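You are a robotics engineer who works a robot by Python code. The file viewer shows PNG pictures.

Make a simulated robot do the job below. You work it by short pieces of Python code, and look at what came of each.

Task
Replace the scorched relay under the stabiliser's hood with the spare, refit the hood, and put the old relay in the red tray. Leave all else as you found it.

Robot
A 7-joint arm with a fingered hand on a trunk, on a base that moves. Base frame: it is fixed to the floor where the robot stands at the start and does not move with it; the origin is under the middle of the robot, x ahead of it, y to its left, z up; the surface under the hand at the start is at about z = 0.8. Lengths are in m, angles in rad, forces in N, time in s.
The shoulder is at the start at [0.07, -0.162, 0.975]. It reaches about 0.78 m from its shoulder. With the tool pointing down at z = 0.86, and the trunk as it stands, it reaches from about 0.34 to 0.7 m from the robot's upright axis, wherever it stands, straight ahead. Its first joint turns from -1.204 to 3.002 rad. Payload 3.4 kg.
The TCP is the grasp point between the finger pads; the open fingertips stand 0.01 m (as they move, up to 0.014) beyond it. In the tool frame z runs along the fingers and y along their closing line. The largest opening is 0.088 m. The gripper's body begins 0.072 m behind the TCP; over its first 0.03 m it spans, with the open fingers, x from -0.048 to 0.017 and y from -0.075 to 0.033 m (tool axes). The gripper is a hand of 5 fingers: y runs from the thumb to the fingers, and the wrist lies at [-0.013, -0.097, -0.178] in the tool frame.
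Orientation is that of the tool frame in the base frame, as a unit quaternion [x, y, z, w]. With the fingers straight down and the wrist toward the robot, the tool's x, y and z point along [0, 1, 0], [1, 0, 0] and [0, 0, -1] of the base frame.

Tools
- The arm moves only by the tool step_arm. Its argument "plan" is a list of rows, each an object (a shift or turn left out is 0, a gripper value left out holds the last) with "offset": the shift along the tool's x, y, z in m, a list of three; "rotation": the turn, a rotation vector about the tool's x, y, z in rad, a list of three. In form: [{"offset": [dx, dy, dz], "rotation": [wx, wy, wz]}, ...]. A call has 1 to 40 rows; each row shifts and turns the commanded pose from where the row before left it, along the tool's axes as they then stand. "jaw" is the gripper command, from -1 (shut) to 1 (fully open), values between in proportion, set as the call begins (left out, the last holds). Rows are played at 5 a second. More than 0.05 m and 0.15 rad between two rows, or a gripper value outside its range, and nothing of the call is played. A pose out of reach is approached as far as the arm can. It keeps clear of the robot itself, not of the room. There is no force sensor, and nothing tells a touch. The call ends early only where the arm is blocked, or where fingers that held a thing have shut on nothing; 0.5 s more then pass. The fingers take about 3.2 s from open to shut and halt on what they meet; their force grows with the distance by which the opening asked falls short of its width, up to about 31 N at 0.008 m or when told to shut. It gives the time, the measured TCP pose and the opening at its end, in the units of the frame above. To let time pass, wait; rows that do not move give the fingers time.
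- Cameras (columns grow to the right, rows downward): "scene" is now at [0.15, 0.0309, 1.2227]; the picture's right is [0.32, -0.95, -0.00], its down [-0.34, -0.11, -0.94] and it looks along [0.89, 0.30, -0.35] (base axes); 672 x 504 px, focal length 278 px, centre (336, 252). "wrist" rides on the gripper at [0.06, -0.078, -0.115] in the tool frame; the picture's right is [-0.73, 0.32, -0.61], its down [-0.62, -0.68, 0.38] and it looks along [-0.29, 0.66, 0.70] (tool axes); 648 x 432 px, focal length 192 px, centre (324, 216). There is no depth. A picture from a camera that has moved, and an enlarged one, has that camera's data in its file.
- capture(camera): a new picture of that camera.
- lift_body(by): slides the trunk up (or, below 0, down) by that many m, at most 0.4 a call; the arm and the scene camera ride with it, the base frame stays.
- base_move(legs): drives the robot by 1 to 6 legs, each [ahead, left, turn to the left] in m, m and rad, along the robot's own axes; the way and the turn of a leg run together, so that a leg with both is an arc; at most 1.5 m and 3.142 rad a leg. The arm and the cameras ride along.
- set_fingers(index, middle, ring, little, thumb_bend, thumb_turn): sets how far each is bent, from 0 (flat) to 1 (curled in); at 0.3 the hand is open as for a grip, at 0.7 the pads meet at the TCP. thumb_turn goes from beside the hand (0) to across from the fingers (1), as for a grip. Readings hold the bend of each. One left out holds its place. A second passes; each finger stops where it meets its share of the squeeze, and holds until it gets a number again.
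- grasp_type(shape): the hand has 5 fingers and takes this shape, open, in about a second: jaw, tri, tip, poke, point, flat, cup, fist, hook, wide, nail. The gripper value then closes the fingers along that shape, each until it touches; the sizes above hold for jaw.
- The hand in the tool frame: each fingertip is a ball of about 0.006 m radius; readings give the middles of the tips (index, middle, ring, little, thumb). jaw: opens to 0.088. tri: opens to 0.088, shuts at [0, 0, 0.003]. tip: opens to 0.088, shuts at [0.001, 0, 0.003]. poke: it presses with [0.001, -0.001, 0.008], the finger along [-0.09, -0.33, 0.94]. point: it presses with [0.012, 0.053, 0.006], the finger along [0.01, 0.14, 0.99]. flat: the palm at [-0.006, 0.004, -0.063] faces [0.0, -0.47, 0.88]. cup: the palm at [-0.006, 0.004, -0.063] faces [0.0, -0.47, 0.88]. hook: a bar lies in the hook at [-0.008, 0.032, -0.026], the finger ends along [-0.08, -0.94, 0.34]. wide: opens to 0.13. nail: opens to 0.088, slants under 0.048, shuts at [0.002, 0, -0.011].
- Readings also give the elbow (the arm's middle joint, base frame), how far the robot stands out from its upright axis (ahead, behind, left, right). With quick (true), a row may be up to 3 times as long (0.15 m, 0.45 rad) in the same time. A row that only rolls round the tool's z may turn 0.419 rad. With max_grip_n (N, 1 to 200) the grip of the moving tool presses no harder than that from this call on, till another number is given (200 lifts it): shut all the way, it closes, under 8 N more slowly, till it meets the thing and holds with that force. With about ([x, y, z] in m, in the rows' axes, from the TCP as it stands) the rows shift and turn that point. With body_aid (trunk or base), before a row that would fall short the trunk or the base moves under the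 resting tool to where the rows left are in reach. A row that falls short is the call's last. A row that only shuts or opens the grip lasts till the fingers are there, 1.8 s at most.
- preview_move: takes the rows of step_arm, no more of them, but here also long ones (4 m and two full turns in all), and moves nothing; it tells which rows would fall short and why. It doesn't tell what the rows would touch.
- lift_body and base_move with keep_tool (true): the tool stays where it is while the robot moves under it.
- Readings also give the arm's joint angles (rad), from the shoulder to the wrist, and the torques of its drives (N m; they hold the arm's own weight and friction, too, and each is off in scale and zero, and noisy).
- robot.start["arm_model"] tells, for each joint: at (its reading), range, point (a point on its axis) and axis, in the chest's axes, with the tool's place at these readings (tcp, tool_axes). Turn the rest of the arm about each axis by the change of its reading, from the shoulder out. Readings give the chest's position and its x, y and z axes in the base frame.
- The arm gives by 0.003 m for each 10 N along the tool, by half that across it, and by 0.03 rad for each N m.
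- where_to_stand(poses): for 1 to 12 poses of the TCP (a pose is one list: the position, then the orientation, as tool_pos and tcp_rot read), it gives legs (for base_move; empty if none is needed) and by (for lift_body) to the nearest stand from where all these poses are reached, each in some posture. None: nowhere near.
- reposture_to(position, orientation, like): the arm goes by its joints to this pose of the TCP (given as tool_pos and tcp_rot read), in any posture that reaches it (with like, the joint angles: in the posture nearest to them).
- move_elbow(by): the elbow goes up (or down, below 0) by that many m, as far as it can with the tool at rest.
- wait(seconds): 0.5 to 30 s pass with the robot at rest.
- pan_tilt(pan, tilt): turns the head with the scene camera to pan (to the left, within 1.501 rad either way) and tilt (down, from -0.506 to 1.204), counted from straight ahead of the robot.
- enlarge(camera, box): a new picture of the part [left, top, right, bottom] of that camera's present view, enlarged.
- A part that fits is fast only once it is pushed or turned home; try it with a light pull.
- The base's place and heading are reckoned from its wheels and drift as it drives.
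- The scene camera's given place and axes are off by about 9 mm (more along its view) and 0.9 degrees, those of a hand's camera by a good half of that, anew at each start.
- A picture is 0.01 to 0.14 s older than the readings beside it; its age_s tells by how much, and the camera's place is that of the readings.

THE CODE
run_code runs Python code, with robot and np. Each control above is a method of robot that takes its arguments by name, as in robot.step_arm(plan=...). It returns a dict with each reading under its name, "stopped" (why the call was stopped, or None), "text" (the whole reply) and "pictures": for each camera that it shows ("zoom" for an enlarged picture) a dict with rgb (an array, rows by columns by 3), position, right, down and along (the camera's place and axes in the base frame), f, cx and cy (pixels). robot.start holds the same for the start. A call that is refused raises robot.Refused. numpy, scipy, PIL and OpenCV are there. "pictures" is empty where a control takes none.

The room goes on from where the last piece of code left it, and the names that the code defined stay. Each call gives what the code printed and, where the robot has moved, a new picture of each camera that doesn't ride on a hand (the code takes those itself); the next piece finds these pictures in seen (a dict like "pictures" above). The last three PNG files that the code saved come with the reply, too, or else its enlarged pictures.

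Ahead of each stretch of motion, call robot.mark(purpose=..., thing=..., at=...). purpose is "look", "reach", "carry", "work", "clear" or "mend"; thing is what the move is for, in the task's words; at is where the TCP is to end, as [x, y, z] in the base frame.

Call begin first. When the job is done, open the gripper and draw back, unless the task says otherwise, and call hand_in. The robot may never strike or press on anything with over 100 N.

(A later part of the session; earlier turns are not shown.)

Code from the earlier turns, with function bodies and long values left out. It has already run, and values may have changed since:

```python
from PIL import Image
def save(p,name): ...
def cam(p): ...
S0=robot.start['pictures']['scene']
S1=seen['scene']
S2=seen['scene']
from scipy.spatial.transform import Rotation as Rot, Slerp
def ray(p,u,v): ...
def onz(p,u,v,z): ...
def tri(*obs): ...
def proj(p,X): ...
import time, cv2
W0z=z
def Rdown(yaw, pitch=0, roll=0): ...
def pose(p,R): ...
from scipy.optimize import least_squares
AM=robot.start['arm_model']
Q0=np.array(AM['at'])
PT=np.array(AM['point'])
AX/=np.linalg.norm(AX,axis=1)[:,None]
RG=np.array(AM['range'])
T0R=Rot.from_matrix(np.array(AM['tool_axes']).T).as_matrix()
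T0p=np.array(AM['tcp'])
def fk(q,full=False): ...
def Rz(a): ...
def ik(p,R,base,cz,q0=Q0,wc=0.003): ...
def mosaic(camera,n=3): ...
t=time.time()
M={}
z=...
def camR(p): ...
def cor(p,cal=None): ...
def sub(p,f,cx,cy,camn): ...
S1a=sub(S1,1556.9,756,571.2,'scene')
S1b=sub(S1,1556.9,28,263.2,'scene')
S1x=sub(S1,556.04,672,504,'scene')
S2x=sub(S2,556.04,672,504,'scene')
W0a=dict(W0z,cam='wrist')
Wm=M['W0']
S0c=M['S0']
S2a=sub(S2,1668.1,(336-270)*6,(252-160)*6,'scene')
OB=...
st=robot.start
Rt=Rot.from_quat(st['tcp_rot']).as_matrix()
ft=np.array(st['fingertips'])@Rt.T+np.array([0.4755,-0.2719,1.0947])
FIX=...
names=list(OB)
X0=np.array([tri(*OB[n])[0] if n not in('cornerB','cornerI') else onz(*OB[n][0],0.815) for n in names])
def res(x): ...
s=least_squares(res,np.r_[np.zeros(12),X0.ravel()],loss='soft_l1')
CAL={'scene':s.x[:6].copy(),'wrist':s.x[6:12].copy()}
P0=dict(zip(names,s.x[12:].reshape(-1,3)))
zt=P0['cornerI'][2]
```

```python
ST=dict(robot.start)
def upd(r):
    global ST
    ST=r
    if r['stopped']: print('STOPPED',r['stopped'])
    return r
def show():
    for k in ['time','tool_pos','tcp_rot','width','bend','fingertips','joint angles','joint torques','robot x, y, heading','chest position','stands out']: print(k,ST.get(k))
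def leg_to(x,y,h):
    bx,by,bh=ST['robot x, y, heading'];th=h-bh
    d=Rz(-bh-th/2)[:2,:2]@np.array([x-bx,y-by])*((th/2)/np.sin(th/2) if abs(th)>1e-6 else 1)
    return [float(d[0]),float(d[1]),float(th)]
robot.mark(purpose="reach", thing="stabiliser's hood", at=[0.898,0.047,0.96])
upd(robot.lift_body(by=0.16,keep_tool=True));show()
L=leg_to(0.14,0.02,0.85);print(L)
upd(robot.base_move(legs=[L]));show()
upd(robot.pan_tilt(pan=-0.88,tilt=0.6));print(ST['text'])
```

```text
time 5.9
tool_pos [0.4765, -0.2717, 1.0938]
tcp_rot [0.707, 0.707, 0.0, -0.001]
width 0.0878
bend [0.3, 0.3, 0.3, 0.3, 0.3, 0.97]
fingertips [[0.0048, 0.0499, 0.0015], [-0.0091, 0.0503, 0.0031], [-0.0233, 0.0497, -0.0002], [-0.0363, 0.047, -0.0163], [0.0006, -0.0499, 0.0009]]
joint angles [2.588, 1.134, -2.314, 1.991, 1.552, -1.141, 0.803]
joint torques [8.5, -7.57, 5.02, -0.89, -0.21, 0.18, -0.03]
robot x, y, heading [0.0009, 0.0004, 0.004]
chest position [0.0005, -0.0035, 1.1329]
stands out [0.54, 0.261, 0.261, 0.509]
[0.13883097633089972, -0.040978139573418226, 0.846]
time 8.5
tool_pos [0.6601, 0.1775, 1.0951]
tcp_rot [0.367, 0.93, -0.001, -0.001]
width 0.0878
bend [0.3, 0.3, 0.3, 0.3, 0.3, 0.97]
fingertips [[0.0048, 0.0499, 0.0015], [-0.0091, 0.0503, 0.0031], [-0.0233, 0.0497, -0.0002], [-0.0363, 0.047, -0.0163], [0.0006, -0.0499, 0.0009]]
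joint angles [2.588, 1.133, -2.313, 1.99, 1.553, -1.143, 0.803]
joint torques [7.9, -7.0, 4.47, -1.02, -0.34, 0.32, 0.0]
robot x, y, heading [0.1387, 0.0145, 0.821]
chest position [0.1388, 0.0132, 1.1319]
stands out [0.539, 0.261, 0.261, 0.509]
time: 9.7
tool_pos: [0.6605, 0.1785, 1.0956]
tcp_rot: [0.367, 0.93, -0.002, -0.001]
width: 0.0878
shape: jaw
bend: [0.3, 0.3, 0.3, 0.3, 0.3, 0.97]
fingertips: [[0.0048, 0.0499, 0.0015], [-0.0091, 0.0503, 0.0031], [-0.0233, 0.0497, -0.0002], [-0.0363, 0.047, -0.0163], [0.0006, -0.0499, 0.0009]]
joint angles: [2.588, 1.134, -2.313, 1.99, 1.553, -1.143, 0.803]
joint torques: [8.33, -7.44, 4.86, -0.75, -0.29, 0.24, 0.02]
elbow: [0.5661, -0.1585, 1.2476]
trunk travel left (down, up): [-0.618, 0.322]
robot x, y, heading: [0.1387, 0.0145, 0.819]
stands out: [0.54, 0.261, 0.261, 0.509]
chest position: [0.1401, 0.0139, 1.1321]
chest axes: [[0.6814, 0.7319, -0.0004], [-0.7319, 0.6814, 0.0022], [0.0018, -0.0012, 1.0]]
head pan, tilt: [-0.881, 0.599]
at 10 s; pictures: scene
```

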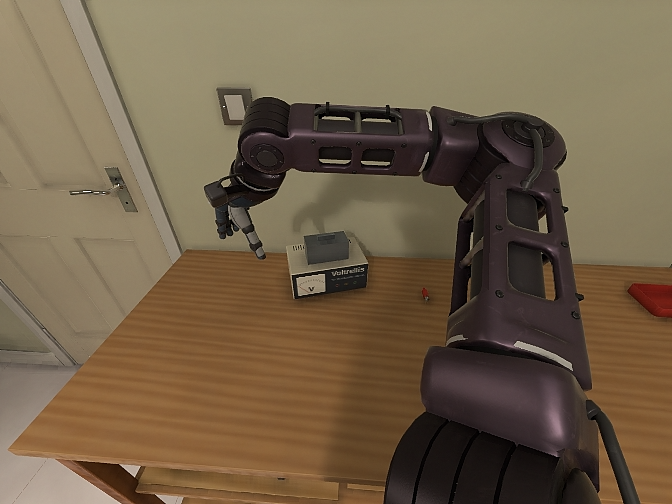

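```python
def cap(camera):
    p=dict(robot.capture(camera=camera)['pictures'][camera]);p['cam']=camera;return p
def zoom(camera,X,k=6,name=None):
    b=cap(camera);H,W=b['rgb'].shape[:2]
    u,v=proj(cor(b),X);w_,h_=W/k,H/k
    l=int(round(np.clip(u-w_/2,0,W-w_)));t=int(round(np.clip(v-h_/2,0,H-h_)))
    z=dict(robot.enlarge(camera=camera,box=[l,t,int(l+w_),int(t+h_)])['pictures']['zoom']);z['cam']=camera
    if name: save(z,name)
    return z
def zoom2(camera,X,k=6,n=2,name=None):
    b=cap(camera);H,W=b['rgb'].shape[:2]
    u,v=proj(cor(b),X);w_,h_=W//k,H//k
    l=int(round(np.clip(u-w_*n/2,0,W-w_*n)));t=int(round(np.clip(v-h_*n/2,0,H-h_*n)))
    big=np.zeros((H*n,W*n,3),np.uint8)
    for i in range(n):
        for j in range(n):
            z=robot.enlarge(camera=camera,box=[l+j*w_,t+i*h_,l+(j+1)*w_,t+(i+1)*h_])['pictures']['zoom']
            big[i*H:(i+1)*H,j*W:(j+1)*W]=z['rgb']
            if i==0 and j==0: m=dict(z)
    m['rgb']=big;m['cam']=camera
    if name: save(m,name)
    return m
M['S3']=mosaic('scene');M['W3']=mosaic('wrist')
S3z=zoom('scene',[0.88,0.045,0.885],6);W3z=zoom2('wrist',[0.88,0.045,0.885],6,2,'w.png')
Image.fromarray(S3z['rgb']).resize((1344,1008),Image.BICUBIC).save('s.png')
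S3h=zoom('scene',ST['tool_pos'],6,'h.png')
def scale(p,k): 
    q=dict(p,f=p['f']*k,cx=p['cx']*k,cy=p['cy']*k);q['rgb']=cv2.resize(p['rgb'],None,fx=k,fy=k,interpolation=cv2.INTER_CUBIC);return q
ST3=ST
for p in (S3z,W3z,S3h): print({k:v for k,v in p.items() if k!='rgb'})
```

```text
{'position': array([0.2733, 0.0444, 1.3555]), 'right': array([-0.0608, -0.9981, -0.0011]), 'down': array([-0.5643,  0.0353, -0.8248]), 'along': array([ 0.8234, -0.0495, -0.5654]), 'f': 1668.1, 'cx': 408.0, 'cy': 192.0, 'age_s': 0.031, 'cam': 'scene'}
{'position': array([0.5643, 0.1609, 1.2105]), 'right': array([ 0.7511, -0.2616,  0.6062]), 'down': array([-0.0101, -0.9227, -0.3855]), 'along': array([ 0.6602,  0.2834, -0.6956]), 'f': 1148.8, 'cx': 438.0, 'cy': -240.0, 'age_s': 0.038, 'cam': 'wrist'}
{'position': array([0.2733, 0.0444, 1.3555]), 'right': array([-0.0608, -0.9981, -0.0011]), 'down': array([-0.5643,  0.0353, -0.8248]), 'along': array([ 0.8234, -0.0495, -0.5654]), 'f': 1668.1, 'cx': 906.0, 'cy': 300.0, 'age_s': 0.031, 'cam': 'scene'}
at 10 s; pictures: w.png, s.png, h.png
```

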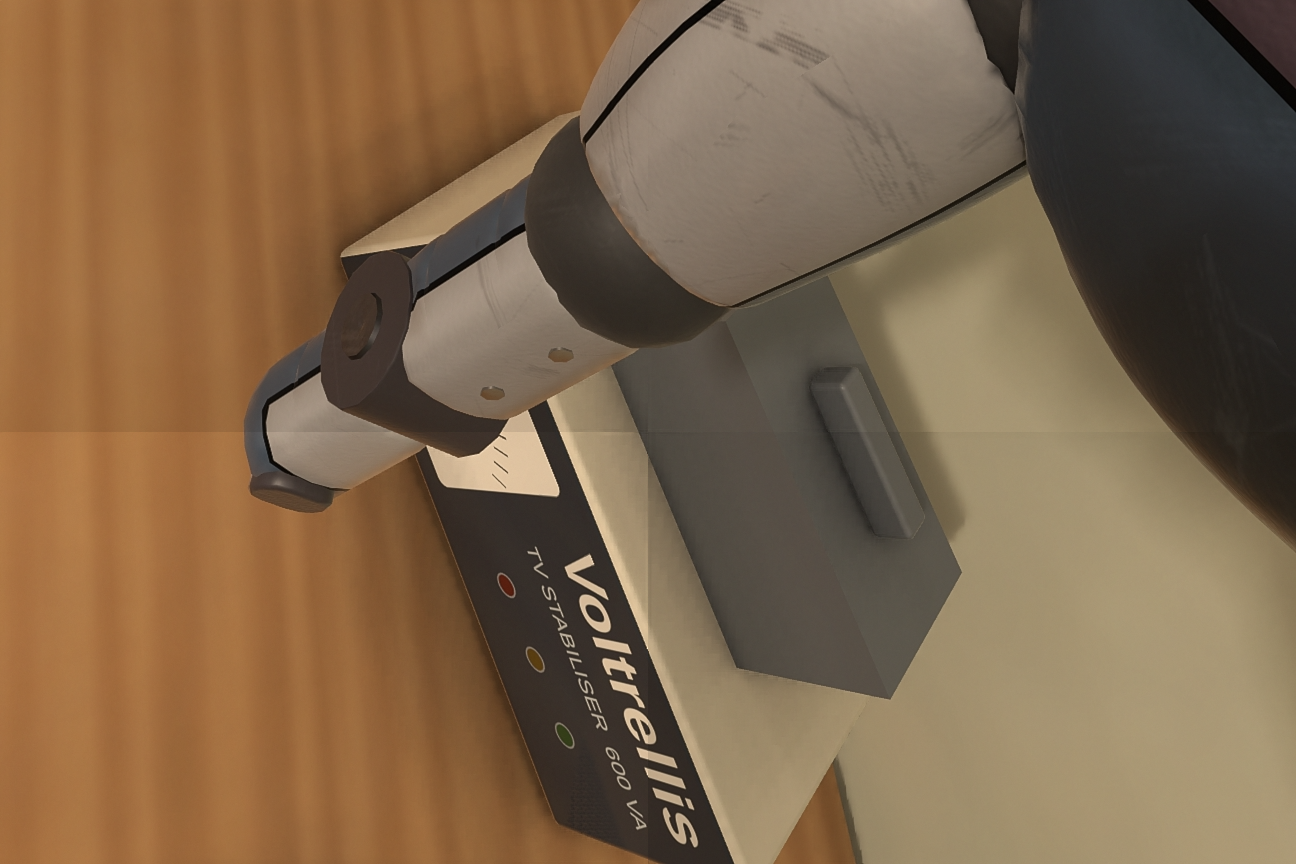

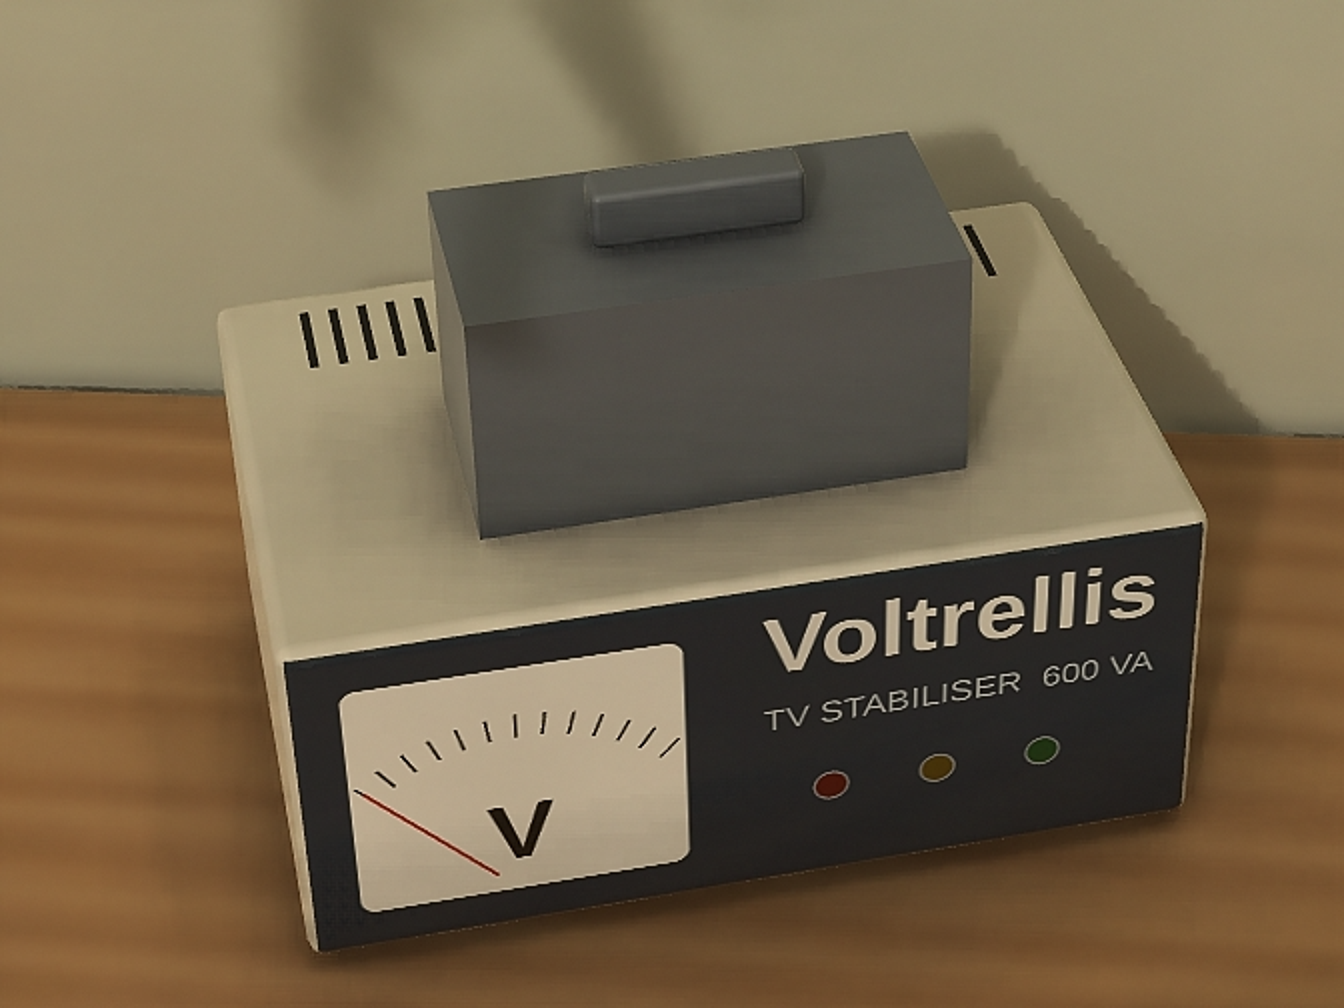

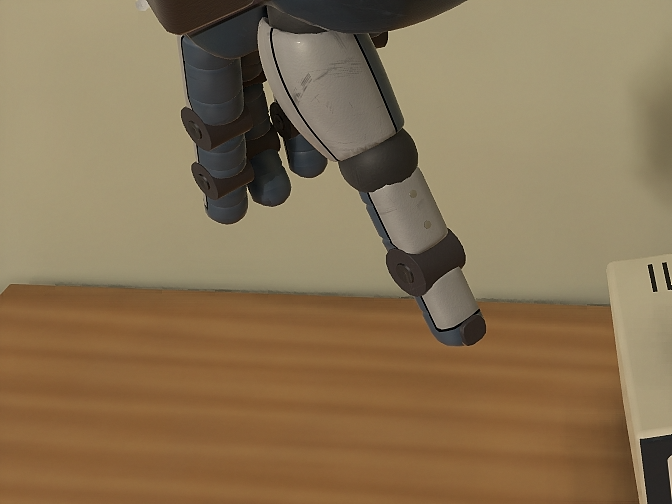

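```python
S3x=scale(S3z,2)
# observations: (picture, stand, pose group, {name:(u,v)})
VIEWS=[]
def addview(p,stand,grp,pts,st=None): VIEWS.append(dict(p={k:v for k,v in p.items() if k!='rgb'},stand=stand,grp=grp,pts=pts,st=st))
tmp={}
for n in OB:
    for p,u,v in OB[n]: tmp.setdefault(id(p),(p,{}))[1][n]=(u,v)
for p,d in tmp.values():
    if p is W0a: d.pop('FTR')
    g='W0' if p['cam']=='wrist' else 'S%.3f'%p['position'][1]
    addview(p,0,g,d)
st0=dict(st,tool_pos=[0.4755,-0.2719,1.0947])
addview(Wm,0,'W0',{'f0':(1018,641),'f1':(1046,670),'f2':(1083,692)},st0)
addview(S1x,0,'S%.3f'%S1x['position'][1],{'f0':(903,279),'f1':(918,279),'f2':(938,272)},st0)
addview(S2x,0,'S%.3f'%S2x['position'][1],{'f0':(73,319),'f1':(103,314),'f2':(125,303)},st0)
addview(S3x,1,'S3',dict(FBL=(481,539),FBR=(966,466),FTL=(464,327),FTR=(971,259),BTL=(427,191),BTR=(907,131),pTL=(283,661),pTR=(1203,522),pBL=(319,951),pBR=(1181,804),ledR=(831,785),ledY=(937,767.5),ledG=(1042,750)))
addview(W3z,1,'W3',dict(FBR=(737,667),FTR=(890,699),BTR=(962,572),ledR=(506,585.5),ledY=(535,659.5),ledG=(564.5,735.5),pBR=(556,821),t_d1=(560.5,354.5),t_d2=(492.5,393)),ST3)
addview(S3h,1,'S3',dict(t_d1=(412.5,194),t_d2=(427,224.5),f0=(227,204),f1=(270,186),f2=(307,158)),ST3)
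PAR={'cs':CAL['scene'].copy(),'cw':CAL['wrist'].copy(),'hood':np.array([0.027,0.0565,0.058]),'d':np.array([0.058]),'ztop':np.array([0.89]),'ztab':np.array([0.797])}
PANEL=['ledR','ledY','ledG','pTL','pTR','pBL','pBR'];TAB={'wt':0.007,'bt':0.007,'rt':0.007,'cornerB':0,'cornerI':0,'holder':0.007}
def stabT(stand,par=None):
    par=par or PAR;s=par['stand%d'%stand];return Rz(s[2]),np.array([s[0],s[1],par['ztop'][0]])
def point(n,vw,par,R,t):
    if n in TAB: return np.r_[par[n],par['ztab'][0]+TAB[n]]
    if n[0]=='f' and len(n)==2:
        s=vw['st'];return Rot.from_quat(s['tcp_rot']).as_matrix()@np.array(s['fingertips'][int(n[1])])+s['tool_pos']
    if n.startswith('t_'):
        s=vw['st'];return Rot.from_quat(s['tcp_rot']).as_matrix()@par[n]+s['tool_pos']
    if n in PANEL or n.startswith('p_'): X=np.r_[-par['d'][0],par[n]]
    elif n.startswith('top_'): X=np.r_[par[n],0]
    elif n.startswith('x_'): X=par[n]
    else: X=par['hood']*[{'F':-1,'B':1}[n[0]],{'L':1,'R':-1}[n[2]],{'B':0,'T':1}[n[1]]]
    return R@X+t
def BA(verbose=True):
    global CAL
    for vw in VIEWS:
        PAR.setdefault('stand%d'%vw['stand'],np.array([0.898,0.047,0.21]));PAR.setdefault('g'+vw['grp'],np.zeros(6))
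        for n in vw['pts']:
            if n in TAB: PAR.setdefault(n,P0[n][:2].copy())
            elif n in PANEL or n.startswith('p_'): PAR.setdefault(n,np.array([0,-0.04]))
            elif n.startswith('top_'): PAR.setdefault(n,np.array([0,0.]))
            elif n.startswith('t_') or n.startswith('x_'): PAR.setdefault(n,np.array([0,0,0.]))
    keys=list(PAR);sz=np.cumsum([0]+[len(PAR[k]) for k in keys])
    def un(x): return {k:x[sz[i]:sz[i+1]] for i,k in enumerate(keys)}
    def vres(vw,par):
        p=vw['p'];c=cor(p,{p['cam']:par['cs' if p['cam']=='scene' else 'cw']+par['g'+vw['grp']]});R,t=stabT(vw['stand'],par)
        return {n:proj(c,point(n,vw,par,R,t))-uv for n,uv in vw['pts'].items()}
    def f(x):
        par=un(x);r=[par['cs']/np.r_[[0.007]*3,[0.012]*3],par['cw']/np.r_[[0.004]*3,[0.007]*3]]
        r+=[par[k]/np.r_[[0.0005]*3,[0.0008]*3] for k in keys if k[0]=='g']
        for vw in VIEWS:
            for n,e in vres(vw,par).items(): r.append(e/(3 if (n[0]=='f' and len(n)==2) else (1.5 if vw['p']['f']>2000 else 1)))
        return np.concatenate(r)
    s=least_squares(f,np.concatenate([PAR[k] for k in keys]),loss='soft_l1',x_scale=0.001)
    PAR.update({k:v.copy() for k,v in un(s.x).items()});CAL={'scene':PAR['cs'],'wrist':PAR['cw']}
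    sd=un(np.sqrt(np.diag(np.linalg.pinv(s.jac.T@s.jac))))
    print('cost',s.cost,len(s.fun),len(s.x))
    for k in keys:
        if verbose or k in('cs','cw','hood','d','ztop','ztab') or k.startswith('stand') or k.startswith('x_'): print(k,PAR[k],'+-',sd[k])
    for vw in VIEWS:
        bad={n:e.round(1) for n,e in vres(vw,PAR).items() if np.linalg.norm(e)>2}
        if bad: print(vw['grp'],bad)
BA()
```

```text
cost 29.390352773821725 204 92
cs [ 0.0008  0.0091  0.0024 -0.0109 -0.0053 -0.0005] +- [0.0016 0.0012 0.0011 0.0022 0.0028 0.0016]
cw [-0.005  -0.0061 -0.0038  0.0018 -0.0023 -0.0035] +- [0.0009 0.0009 0.0019 0.0025 0.0025 0.0022]
hood [0.0277 0.0555 0.0564] +- [0.0002 0.0003 0.0004]
d [0.0578] +- [0.0006]
ztop [0.8974] +- [0.0023]
ztab [0.8019] +- [0.0024]
stand0 [0.8884 0.0458 0.1939] +- [0.004  0.0012 0.0047]
gS-0.022 [-0.0001 -0.0003 -0.      0.0006  0.0001  0.0004] +- [0.0005 0.0005 0.0005 0.0009 0.0007 0.0009]
ledR [-0.0166 -0.0616] +- [0.0003 0.0007]
ledY [-0.0415 -0.0615] +- [0.0004 0.0007]
ledG [-0.0667 -0.0615] +- [0.0005 0.0007]
pTL [ 0.1022 -0.0018] +- [0.0006 0.0006]
pTR [-0.1016 -0.0019] +- [0.0006 0.0006]
pBL [ 0.1022 -0.086 ] +- [0.0006 0.0008]
pBR [-0.1011 -0.0863] +- [0.0007 0.0009]
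gW0 [ 0.0004  0.0002 -0.0007 -0.0004  0.0003 -0.0002] +- [0.0007 0.0005 0.001  0.0009 0.0008 0.0008]
gS0.031 [ 0.0001  0.     -0.     -0.0001  0.0001  0.    ] +- [0.0005 0.0005 0.0005 0.0008 0.0008 0.0008]
wt [ 0.5512 -0.2084] +- [0.0023 0.0011]
bt [ 0.7265 -0.3837] +- [0.0033 0.0021]
rt [ 0.7972 -0.2221] +- [0.0037 0.0015]
holder [ 0.4209 -0.7957] +- [0.0024 0.0045]
gS-0.095 [-0.0001  0.0003  0.0002 -0.0005 -0.0005 -0.0003] +- [0.0005 0.0006 0.0006 0.0009 0.0009 0.0009]
cornerB [ 0.9018 -1.0279] +- [0.0063 0.0075]
cornerI [ 0.3552 -0.5374] +- [0.0019 0.0031]
stand1 [0.8922 0.0367 0.1805] +- [0.003  0.0009 0.0038]
gS3 [ 0.0001 -0.     -0.0002  0.      0.0002 -0.    ] +- [0.0005 0.0005 0.0005 0.0007 0.0007 0.0008]
gW3 [-0.0006 -0.0003  0.0005  0.0005 -0.0003  0.0002] +- [0.0007 0.0006 0.0008 0.0009 0.0009 0.0008]
t_d1 [ 0.0014 -0.0454 -0.0363] +- [0.0013 0.0018 0.0013]
t_d2 [ 0.0009 -0.0483 -0.0282] +- [0.0013 0.0017 0.0013]
W0 {'pBR': array([-2.1,  1.1])}
S-0.095 {'wt': array([1.9, 0.7])}
S-0.095 {'f2': array([ 2.2, -0.5])}
S3 {'pBR': array([-3. ,  1.9])}
S3 {'f0': array([-2.9, -1.7]), 'f1': array([-3.1,  1.4])}
at 10 s; pictures: none, as the robot has not moved
```

```python
def cur(): return np.array(ST['tool_pos']),Rot.from_quat(ST['tcp_rot']).as_matrix()
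def rows_for(wps,v=0.04,w=0.12,rad=0.03,start=None,ease=True,vend=None):
    p0,R0=start or cur()
    P=[p0]+[np.array(a,float) for a,b in wps];Rs=[R0]
    for a,b in wps: Rs.append(Rs[-1] if b is None else b)
    seg=[max(np.linalg.norm(P[i+1]-P[i])/v,Rot.from_matrix(Rs[i].T@Rs[i+1]).magnitude()/w,1e-6) for i in range(len(P)-1)]
    T=np.r_[0,np.cumsum(seg)];sl=Slerp(T,Rot.from_matrix(np.array(Rs)));P=np.array(P)
    lin=lambda t: np.array([np.interp(t,T,P[:,k]) for k in range(3)])
    def pos(t):
        for i in range(1,len(T)-1):
            b=min(rad/v,seg[i-1]/2,seg[i]/2)
            if abs(t-T[i])<b:
                s=(t-T[i]+b)/(2*b);return (1-s)**2*lin(T[i]-b)+2*s*(1-s)*P[i]+s*s*lin(T[i]+b)
        return lin(t)
    n=1
    while True:
        wt=np.ones(n)
        if ease and n>1: wt=np.minimum(1,np.minimum((np.arange(n)+1)/2.5,(n-np.arange(n))/3.0))
        if wt.sum()>=T[-1]-1e-9: break
        n+=1
    ts=np.minimum(np.cumsum(wt)/wt.sum()*T[-1],T[-1]);rows=[];pp,Rp=p0,R0
    for t in ts:
        p=pos(t);R=sl(t).as_matrix()
        rows.append({'offset':(Rp.T@(p-pp)).tolist(),'rotation':Rot.from_matrix(Rp.T@R).as_rotvec().tolist()});pp,Rp=p,R
    return rows
def jaw(wd): return float(np.clip(wd/0.088*2-1,-1,1))
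def go(wps,v=0.04,w=0.12,rad=0.03,ease=True,check=True,**kw):
    rows=rows_for(wps,v,w,rad,ease=ease)
    r=upd(robot.step_arm(plan=rows,**kw));p,R=cur()
    print(len(rows),'rows; err',p-wps[-1][0],None if wps[-1][1] is None else Rot.from_matrix(R@wps[-1][1].T).as_rotvec());return r
def prev(wps,**k): print(robot.preview_move(plan=rows_for(wps,**k))['text'])
def SW(X,stand): R,t=stabT(stand);return R@np.array(X,float)+t
Rg=Rdown(PAR['stand1'][2]);pre=SW([0,0.002,0.0564+0.045],1)
wps=[(pre+[-0.02,0,0.03],Rg),(pre,Rg)]
prev(wps)
robot.mark(purpose="reach", thing="stabiliser's hood", at=SW([0,0.002,0.0564+0.013],1).tolist())
upd(robot.grasp_type(shape='tri'));print(ST['fingertips'],ST['bend'])
go(wps,jaw=jaw(0.036));show()
ST4=ST
S4=scale(zoom('scene',SW([0,0,0.02],1),5),2);save(S4,'s.png');W4=mosaic('wrist');save(W4,'w.png')
```

```text
every row is in reach
fingertips at the last pose, as now bent (base frame): [[0.939, 0.054, 0.997], [0.943, 0.04, 0.996], [0.945, 0.026, 0.999], [0.946, 0.013, 1.015], [0.843, 0.031, 0.998]]
[[0.0071, 0.0491, 0.0028], [-0.0066, 0.0509, 0.0034], [-0.0209, -0.007, -0.0417], [-0.0309, -0.0077, -0.0472], [0.0006, -0.0499, 0.0009]] [0.31, 0.3, 0.92, 0.92, 0.3, 0.97]
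10 rows; err [ 0.0006  0.0011 -0.0001] [ 0.0049 -0.0067  0.0008]
time 13.7
tool_pos [0.8925, 0.0398, 0.9987]
tcp_rot [0.64, 0.768, 0.004, 0.001]
width 0.0348
bend [0.54, 0.53, 0.95, 0.96, 0.54, 1.0]
fingertips [[0.009, 0.0242, 0.0041], [-0.007, 0.0238, 0.0032], [-0.0208, -0.0055, -0.0462], [-0.0312, -0.007, -0.0513], [-0.0004, -0.025, 0.0015]]
joint angles [2.056, 1.244, -2.1, 1.246, 1.323, -1.03, 0.717]
joint torques [9.82, -5.56, 4.71, 0.25, -0.24, 0.19, 0.05]
robot x, y, heading [0.1387, 0.0145, 0.819]
chest position [0.1405, 0.0137, 1.1324]
stands out [0.576, 0.261, 0.261, 0.59]
at 14 s; pictures: scene, s.png, w.png
```

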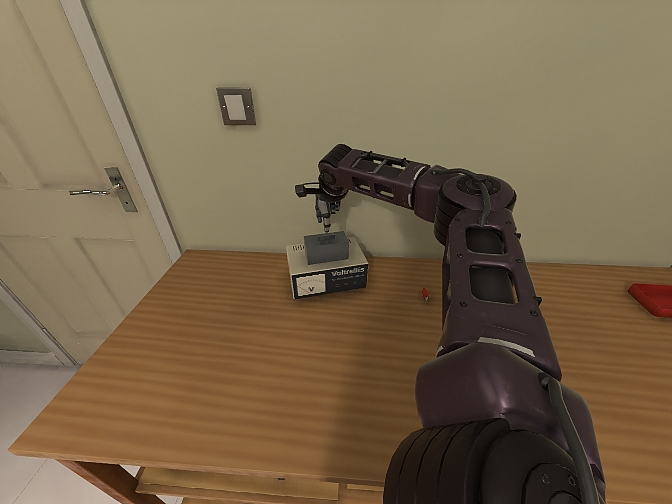

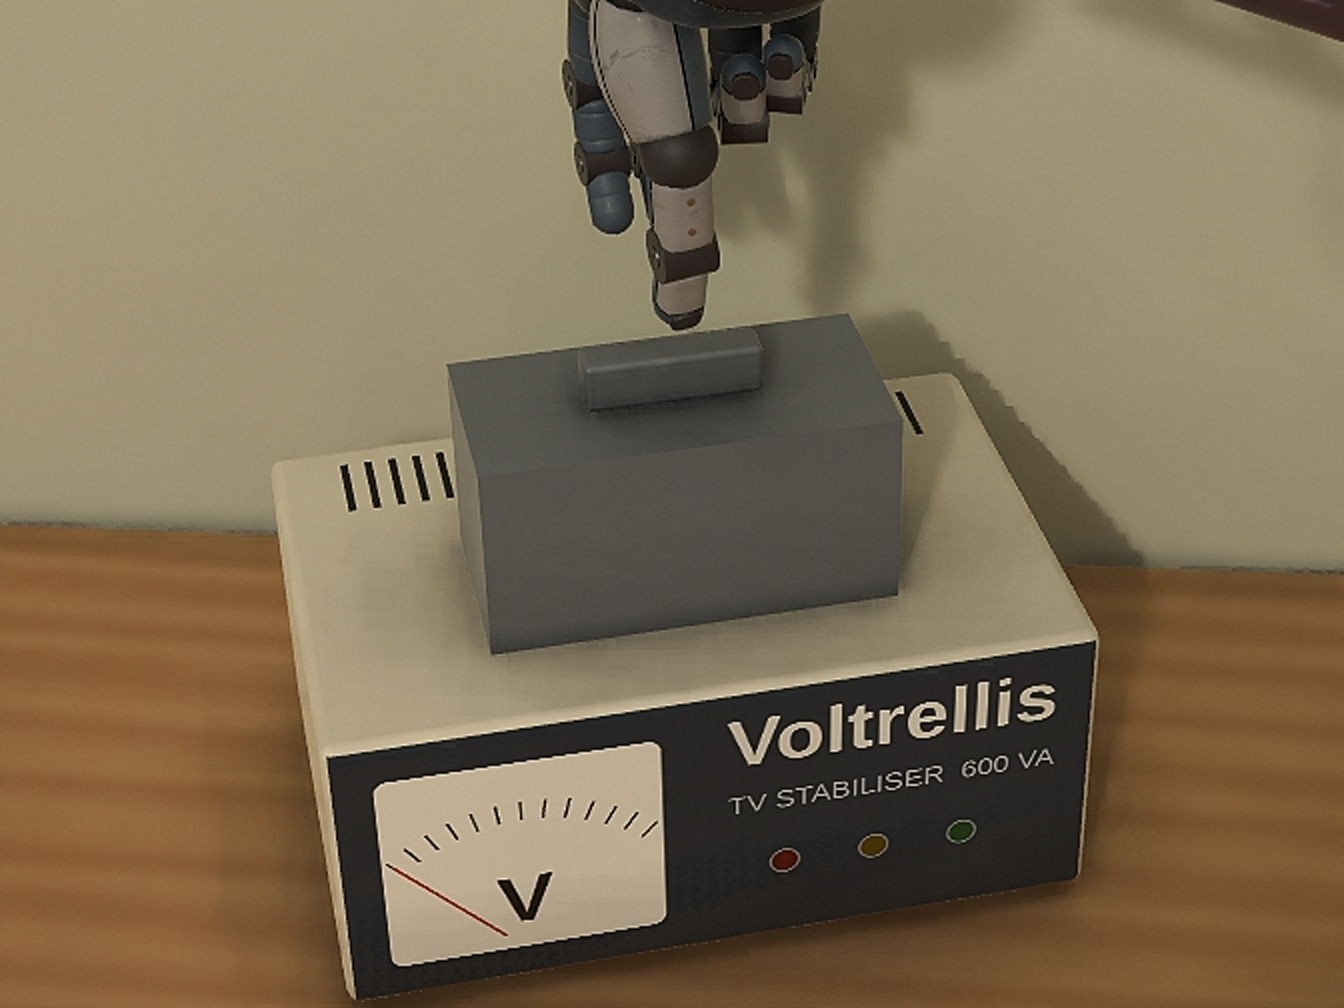

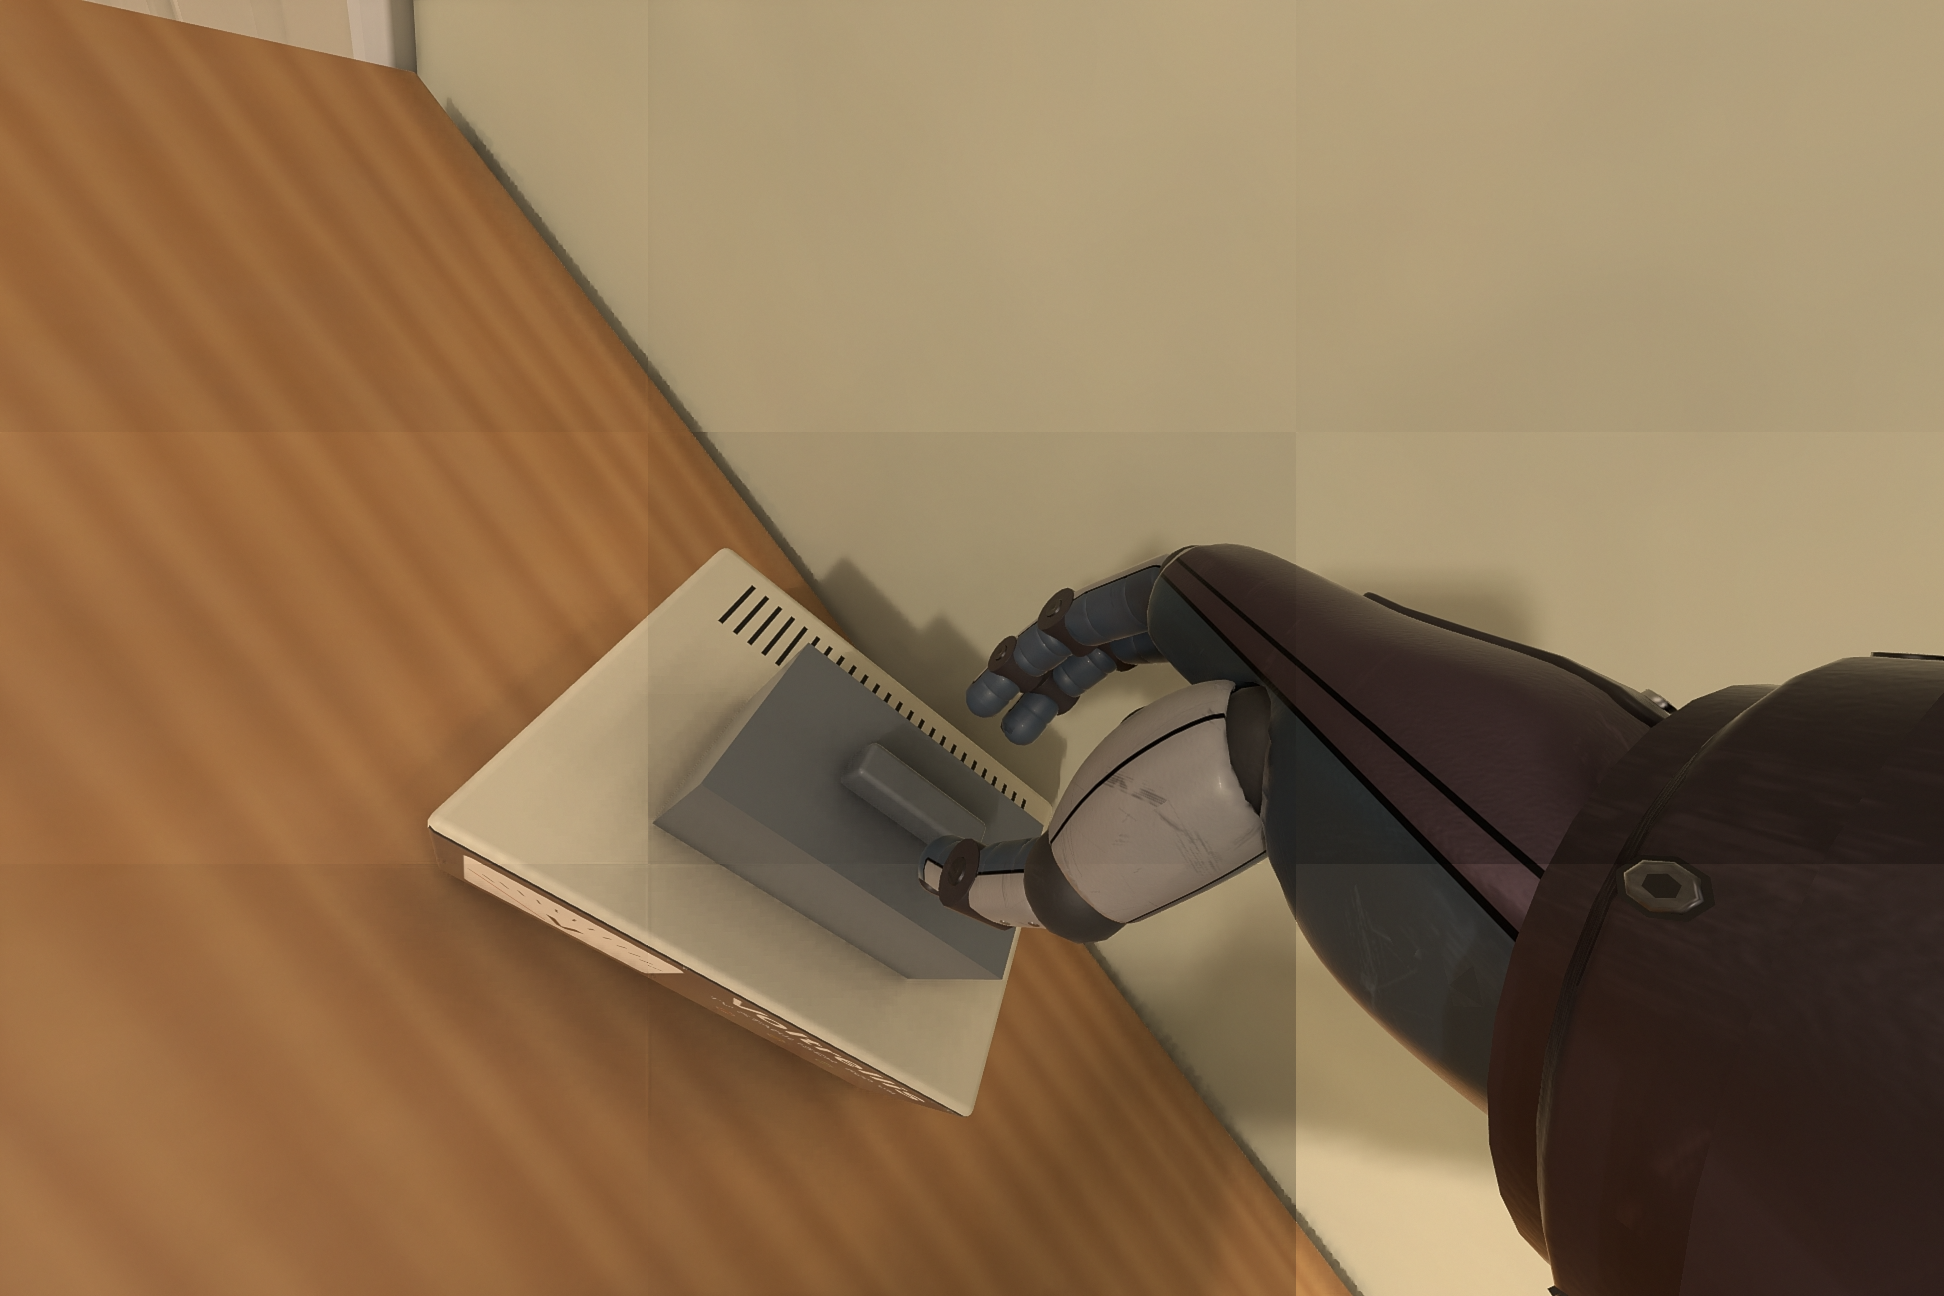

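```python
addview(S4,1,'S4',dict(FBL=(491.5,654.5),FBR=(897.5,594),FTL=(478,477),FTR=(902,421),BTL=(447,364),BTR=(849,314),pTL=(326.5,757),pTR=(1095.5,641),ledR=(785,860),ledY=(873.5,845.5),ledG=(961,831),top_v1b=(344,465),top_v1f=(352.5,510.5),top_v3b=(393,459),top_v3f=(401.5,504),top_v5b=(441,453),top_v5f=(450,497),f0=(612,213),t_e1=(691,202.5),t_e2=(692,232.5)),ST4)
addview(W4,1,'W4',dict(FBL=(653,823),FBR=(908,979),FTL=(703,785),FTR=(1002,979.5),BTL=(808,643),pTL=(430,826),top_v1b=(753.5,587),top_v1f=(720.5,622),top_v3b=(780,607.5),top_v3f=(749.5,643.5),top_v5b=(805.5,628),top_v5f=(778,664),f0=(985,697),f1=(1021,725),t_e1=(1032,925.5),t_e2=(1003,922)),ST4)
BA(False)
def overlay(p,segs,name,grp=None,k=1,col=(0,255,0),c=None):
    if c is None: c=cor(p,{p['cam']:CAL[p['cam']]+(PAR['g'+grp] if grp else 0)})
    im=cv2.resize(p['rgb'],None,fx=k,fy=k,interpolation=cv2.INTER_CUBIC)
    for a,b in segs:
        A=(proj(c,a)*k-0.5)*16;B=(proj(c,b)*k-0.5)*16
        cv2.line(im,tuple(int(x) for x in A),tuple(int(x) for x in B),col,1,cv2.LINE_AA,4)
    Image.fromarray(im).save(name)
def boxsegs(R,t,lo,hi):
    import itertools
    V=[np.array(x) for x in itertools.product(*zip(lo,hi))]
    return [(R@a+t,R@b+t) for i,a in enumerate(V) for b in V[i+1:] if np.sum(a!=b)==1]
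R,t=stabT(1);h=PAR['hood']
segs=boxsegs(R,t,[-h[0],-h[1],0],h)+boxsegs(R,t,[-0.006,-0.024,h[2]],[0.006,0.024,h[2]+0.012])
overlay(S4,segs,'s.png','S4');W4z=zoom2('wrist',SW([0,0,0.06],1));overlay(W4z,segs,'w.png','W4')
```

```text
cost 41.04763363268765 288 122
cs [ 0.0013  0.0093  0.0027 -0.0106 -0.0069 -0.002 ] +- [0.0014 0.001  0.0009 0.0017 0.0024 0.0014]
cw [-0.0056 -0.0057 -0.0028  0.0042 -0.0009 -0.0041] +- [0.0008 0.0006 0.0013 0.0019 0.002  0.0018]
hood [0.0278 0.0557 0.0566] +- [0.0002 0.0002 0.0003]
d [0.0572] +- [0.0004]
ztop [0.8953] +- [0.0013]
ztab [0.7998] +- [0.0017]
stand0 [0.892  0.0472 0.1954] +- [0.0025 0.001  0.0042]
stand1 [0.8953 0.0375 0.1817] +- [0.0014 0.0006 0.0027]
W0 {'pBR': array([-2.1,  1.2]), 'holder': array([2.4, 0.4])}
S-0.095 {'wt': array([2.1, 0.5])}
S-0.022 {'f1': array([ 2. , -0.7])}
S-0.095 {'f0': array([ 1.7, -1.5]), 'f2': array([ 2.4, -1. ])}
S3 {'pBR': array([-2.9,  2.1])}
S3 {'f0': array([-1.7, -2.4])}
S4 {'f0': array([-5.8,  1.8])}
W4 {'f0': array([-4.3, -3.4])}
at 14 s; pictures: s.png, w.png
```

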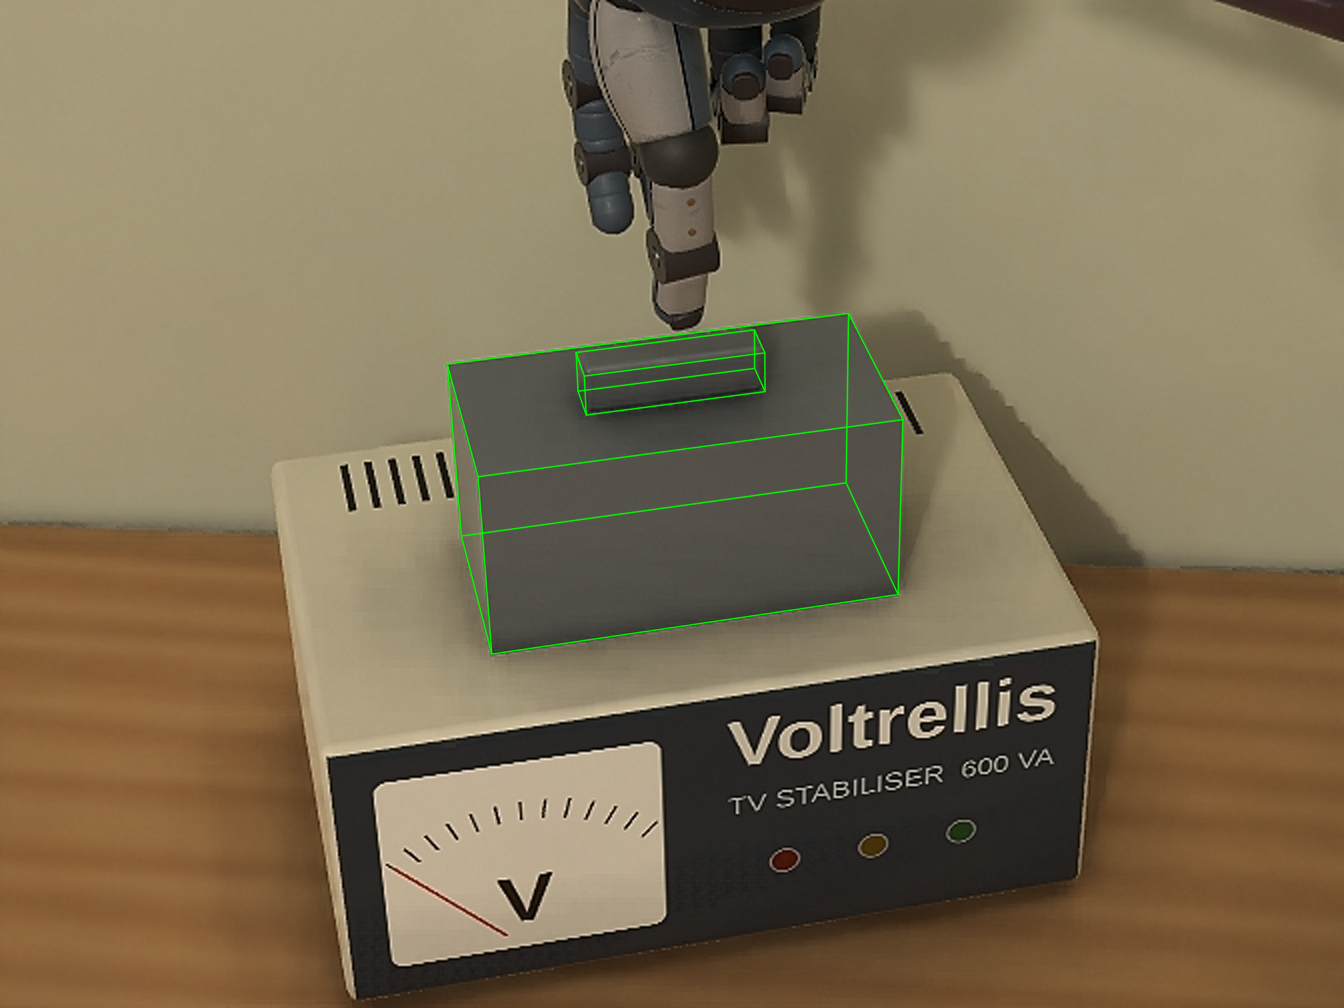

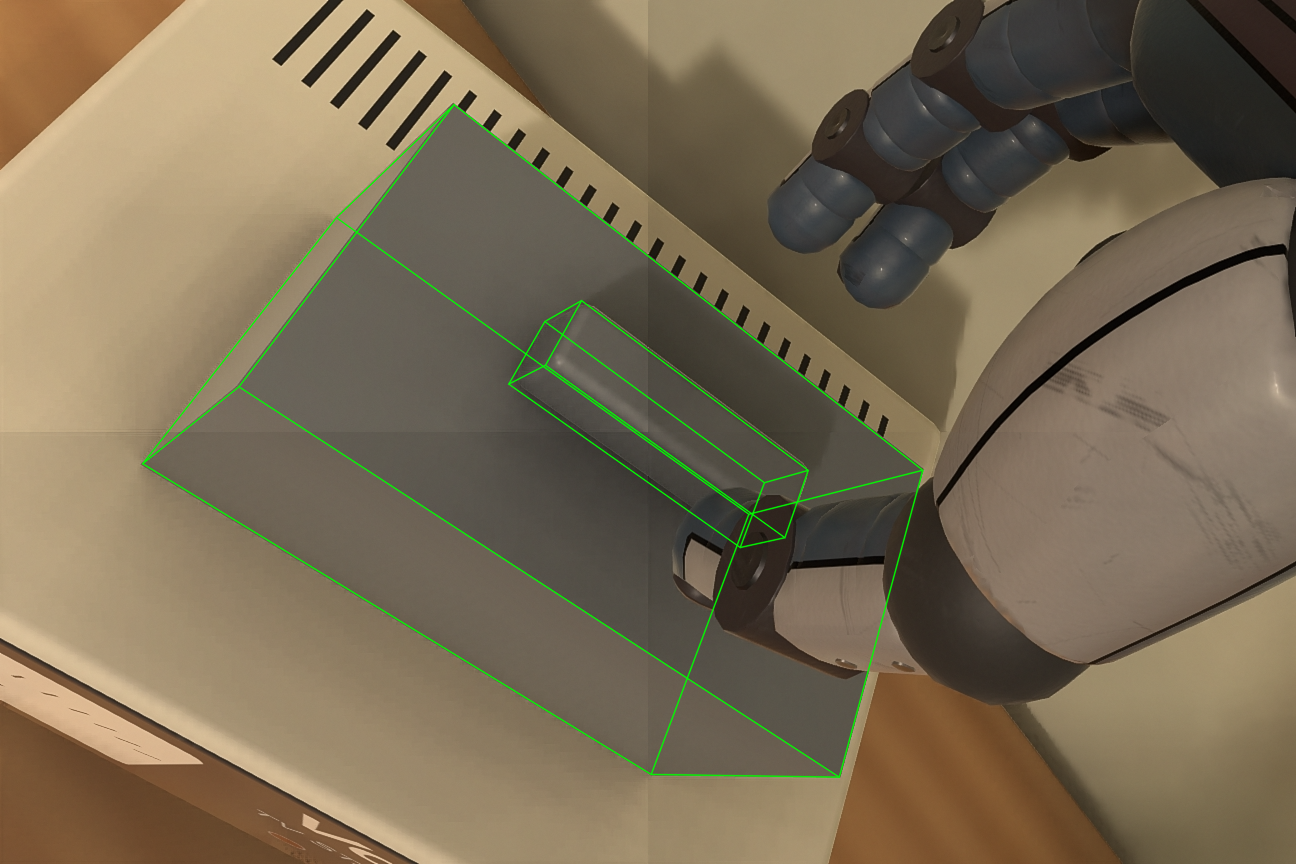

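```python
Rg=Rdown(PAR['stand1'][2]);gp=SW([0,0,PAR['hood'][2]+0.0108],1)
go([(gp,Rg)],v=0.015)
upd(robot.step_arm(plan=[{}],jaw=-1,max_grip_n=20));show()
ST5=ST
S5=scale(zoom('scene',SW([0,0,0.03],1),6),2);save(S5,'s.png');W5=zoom2('wrist',SW([0,0,0.045],1),name='w.png')
```

```text
5 rows; err [-0.002   0.0004  0.0004] [-0.0018  0.0041 -0.0019]
time 17.6
tool_pos [0.8936, 0.0381, 0.9628]
tcp_rot [0.641, 0.768, -0.002, -0.001]
width 0.0081
bend [0.65, 0.65, 0.99, 1.0, 0.68, 1.0]
fingertips [[0.0072, 0.0124, 0.0028], [-0.0068, 0.0123, 0.0031], [-0.0207, -0.0058, -0.0508], [-0.0302, -0.0072, -0.0562], [0.0005, -0.0066, 0.0014]]
joint angles [1.97, 1.248, -2.105, 1.243, 1.312, -0.955, 0.749]
joint torques [10.13, -4.94, 4.95, 0.25, -0.3, 0.35, 0.03]
robot x, y, heading [0.1387, 0.0145, 0.819]
chest position [0.141, 0.0136, 1.1328]
stands out [0.568, 0.261, 0.261, 0.592]
at 18 s; pictures: scene, s.png, w.png
```

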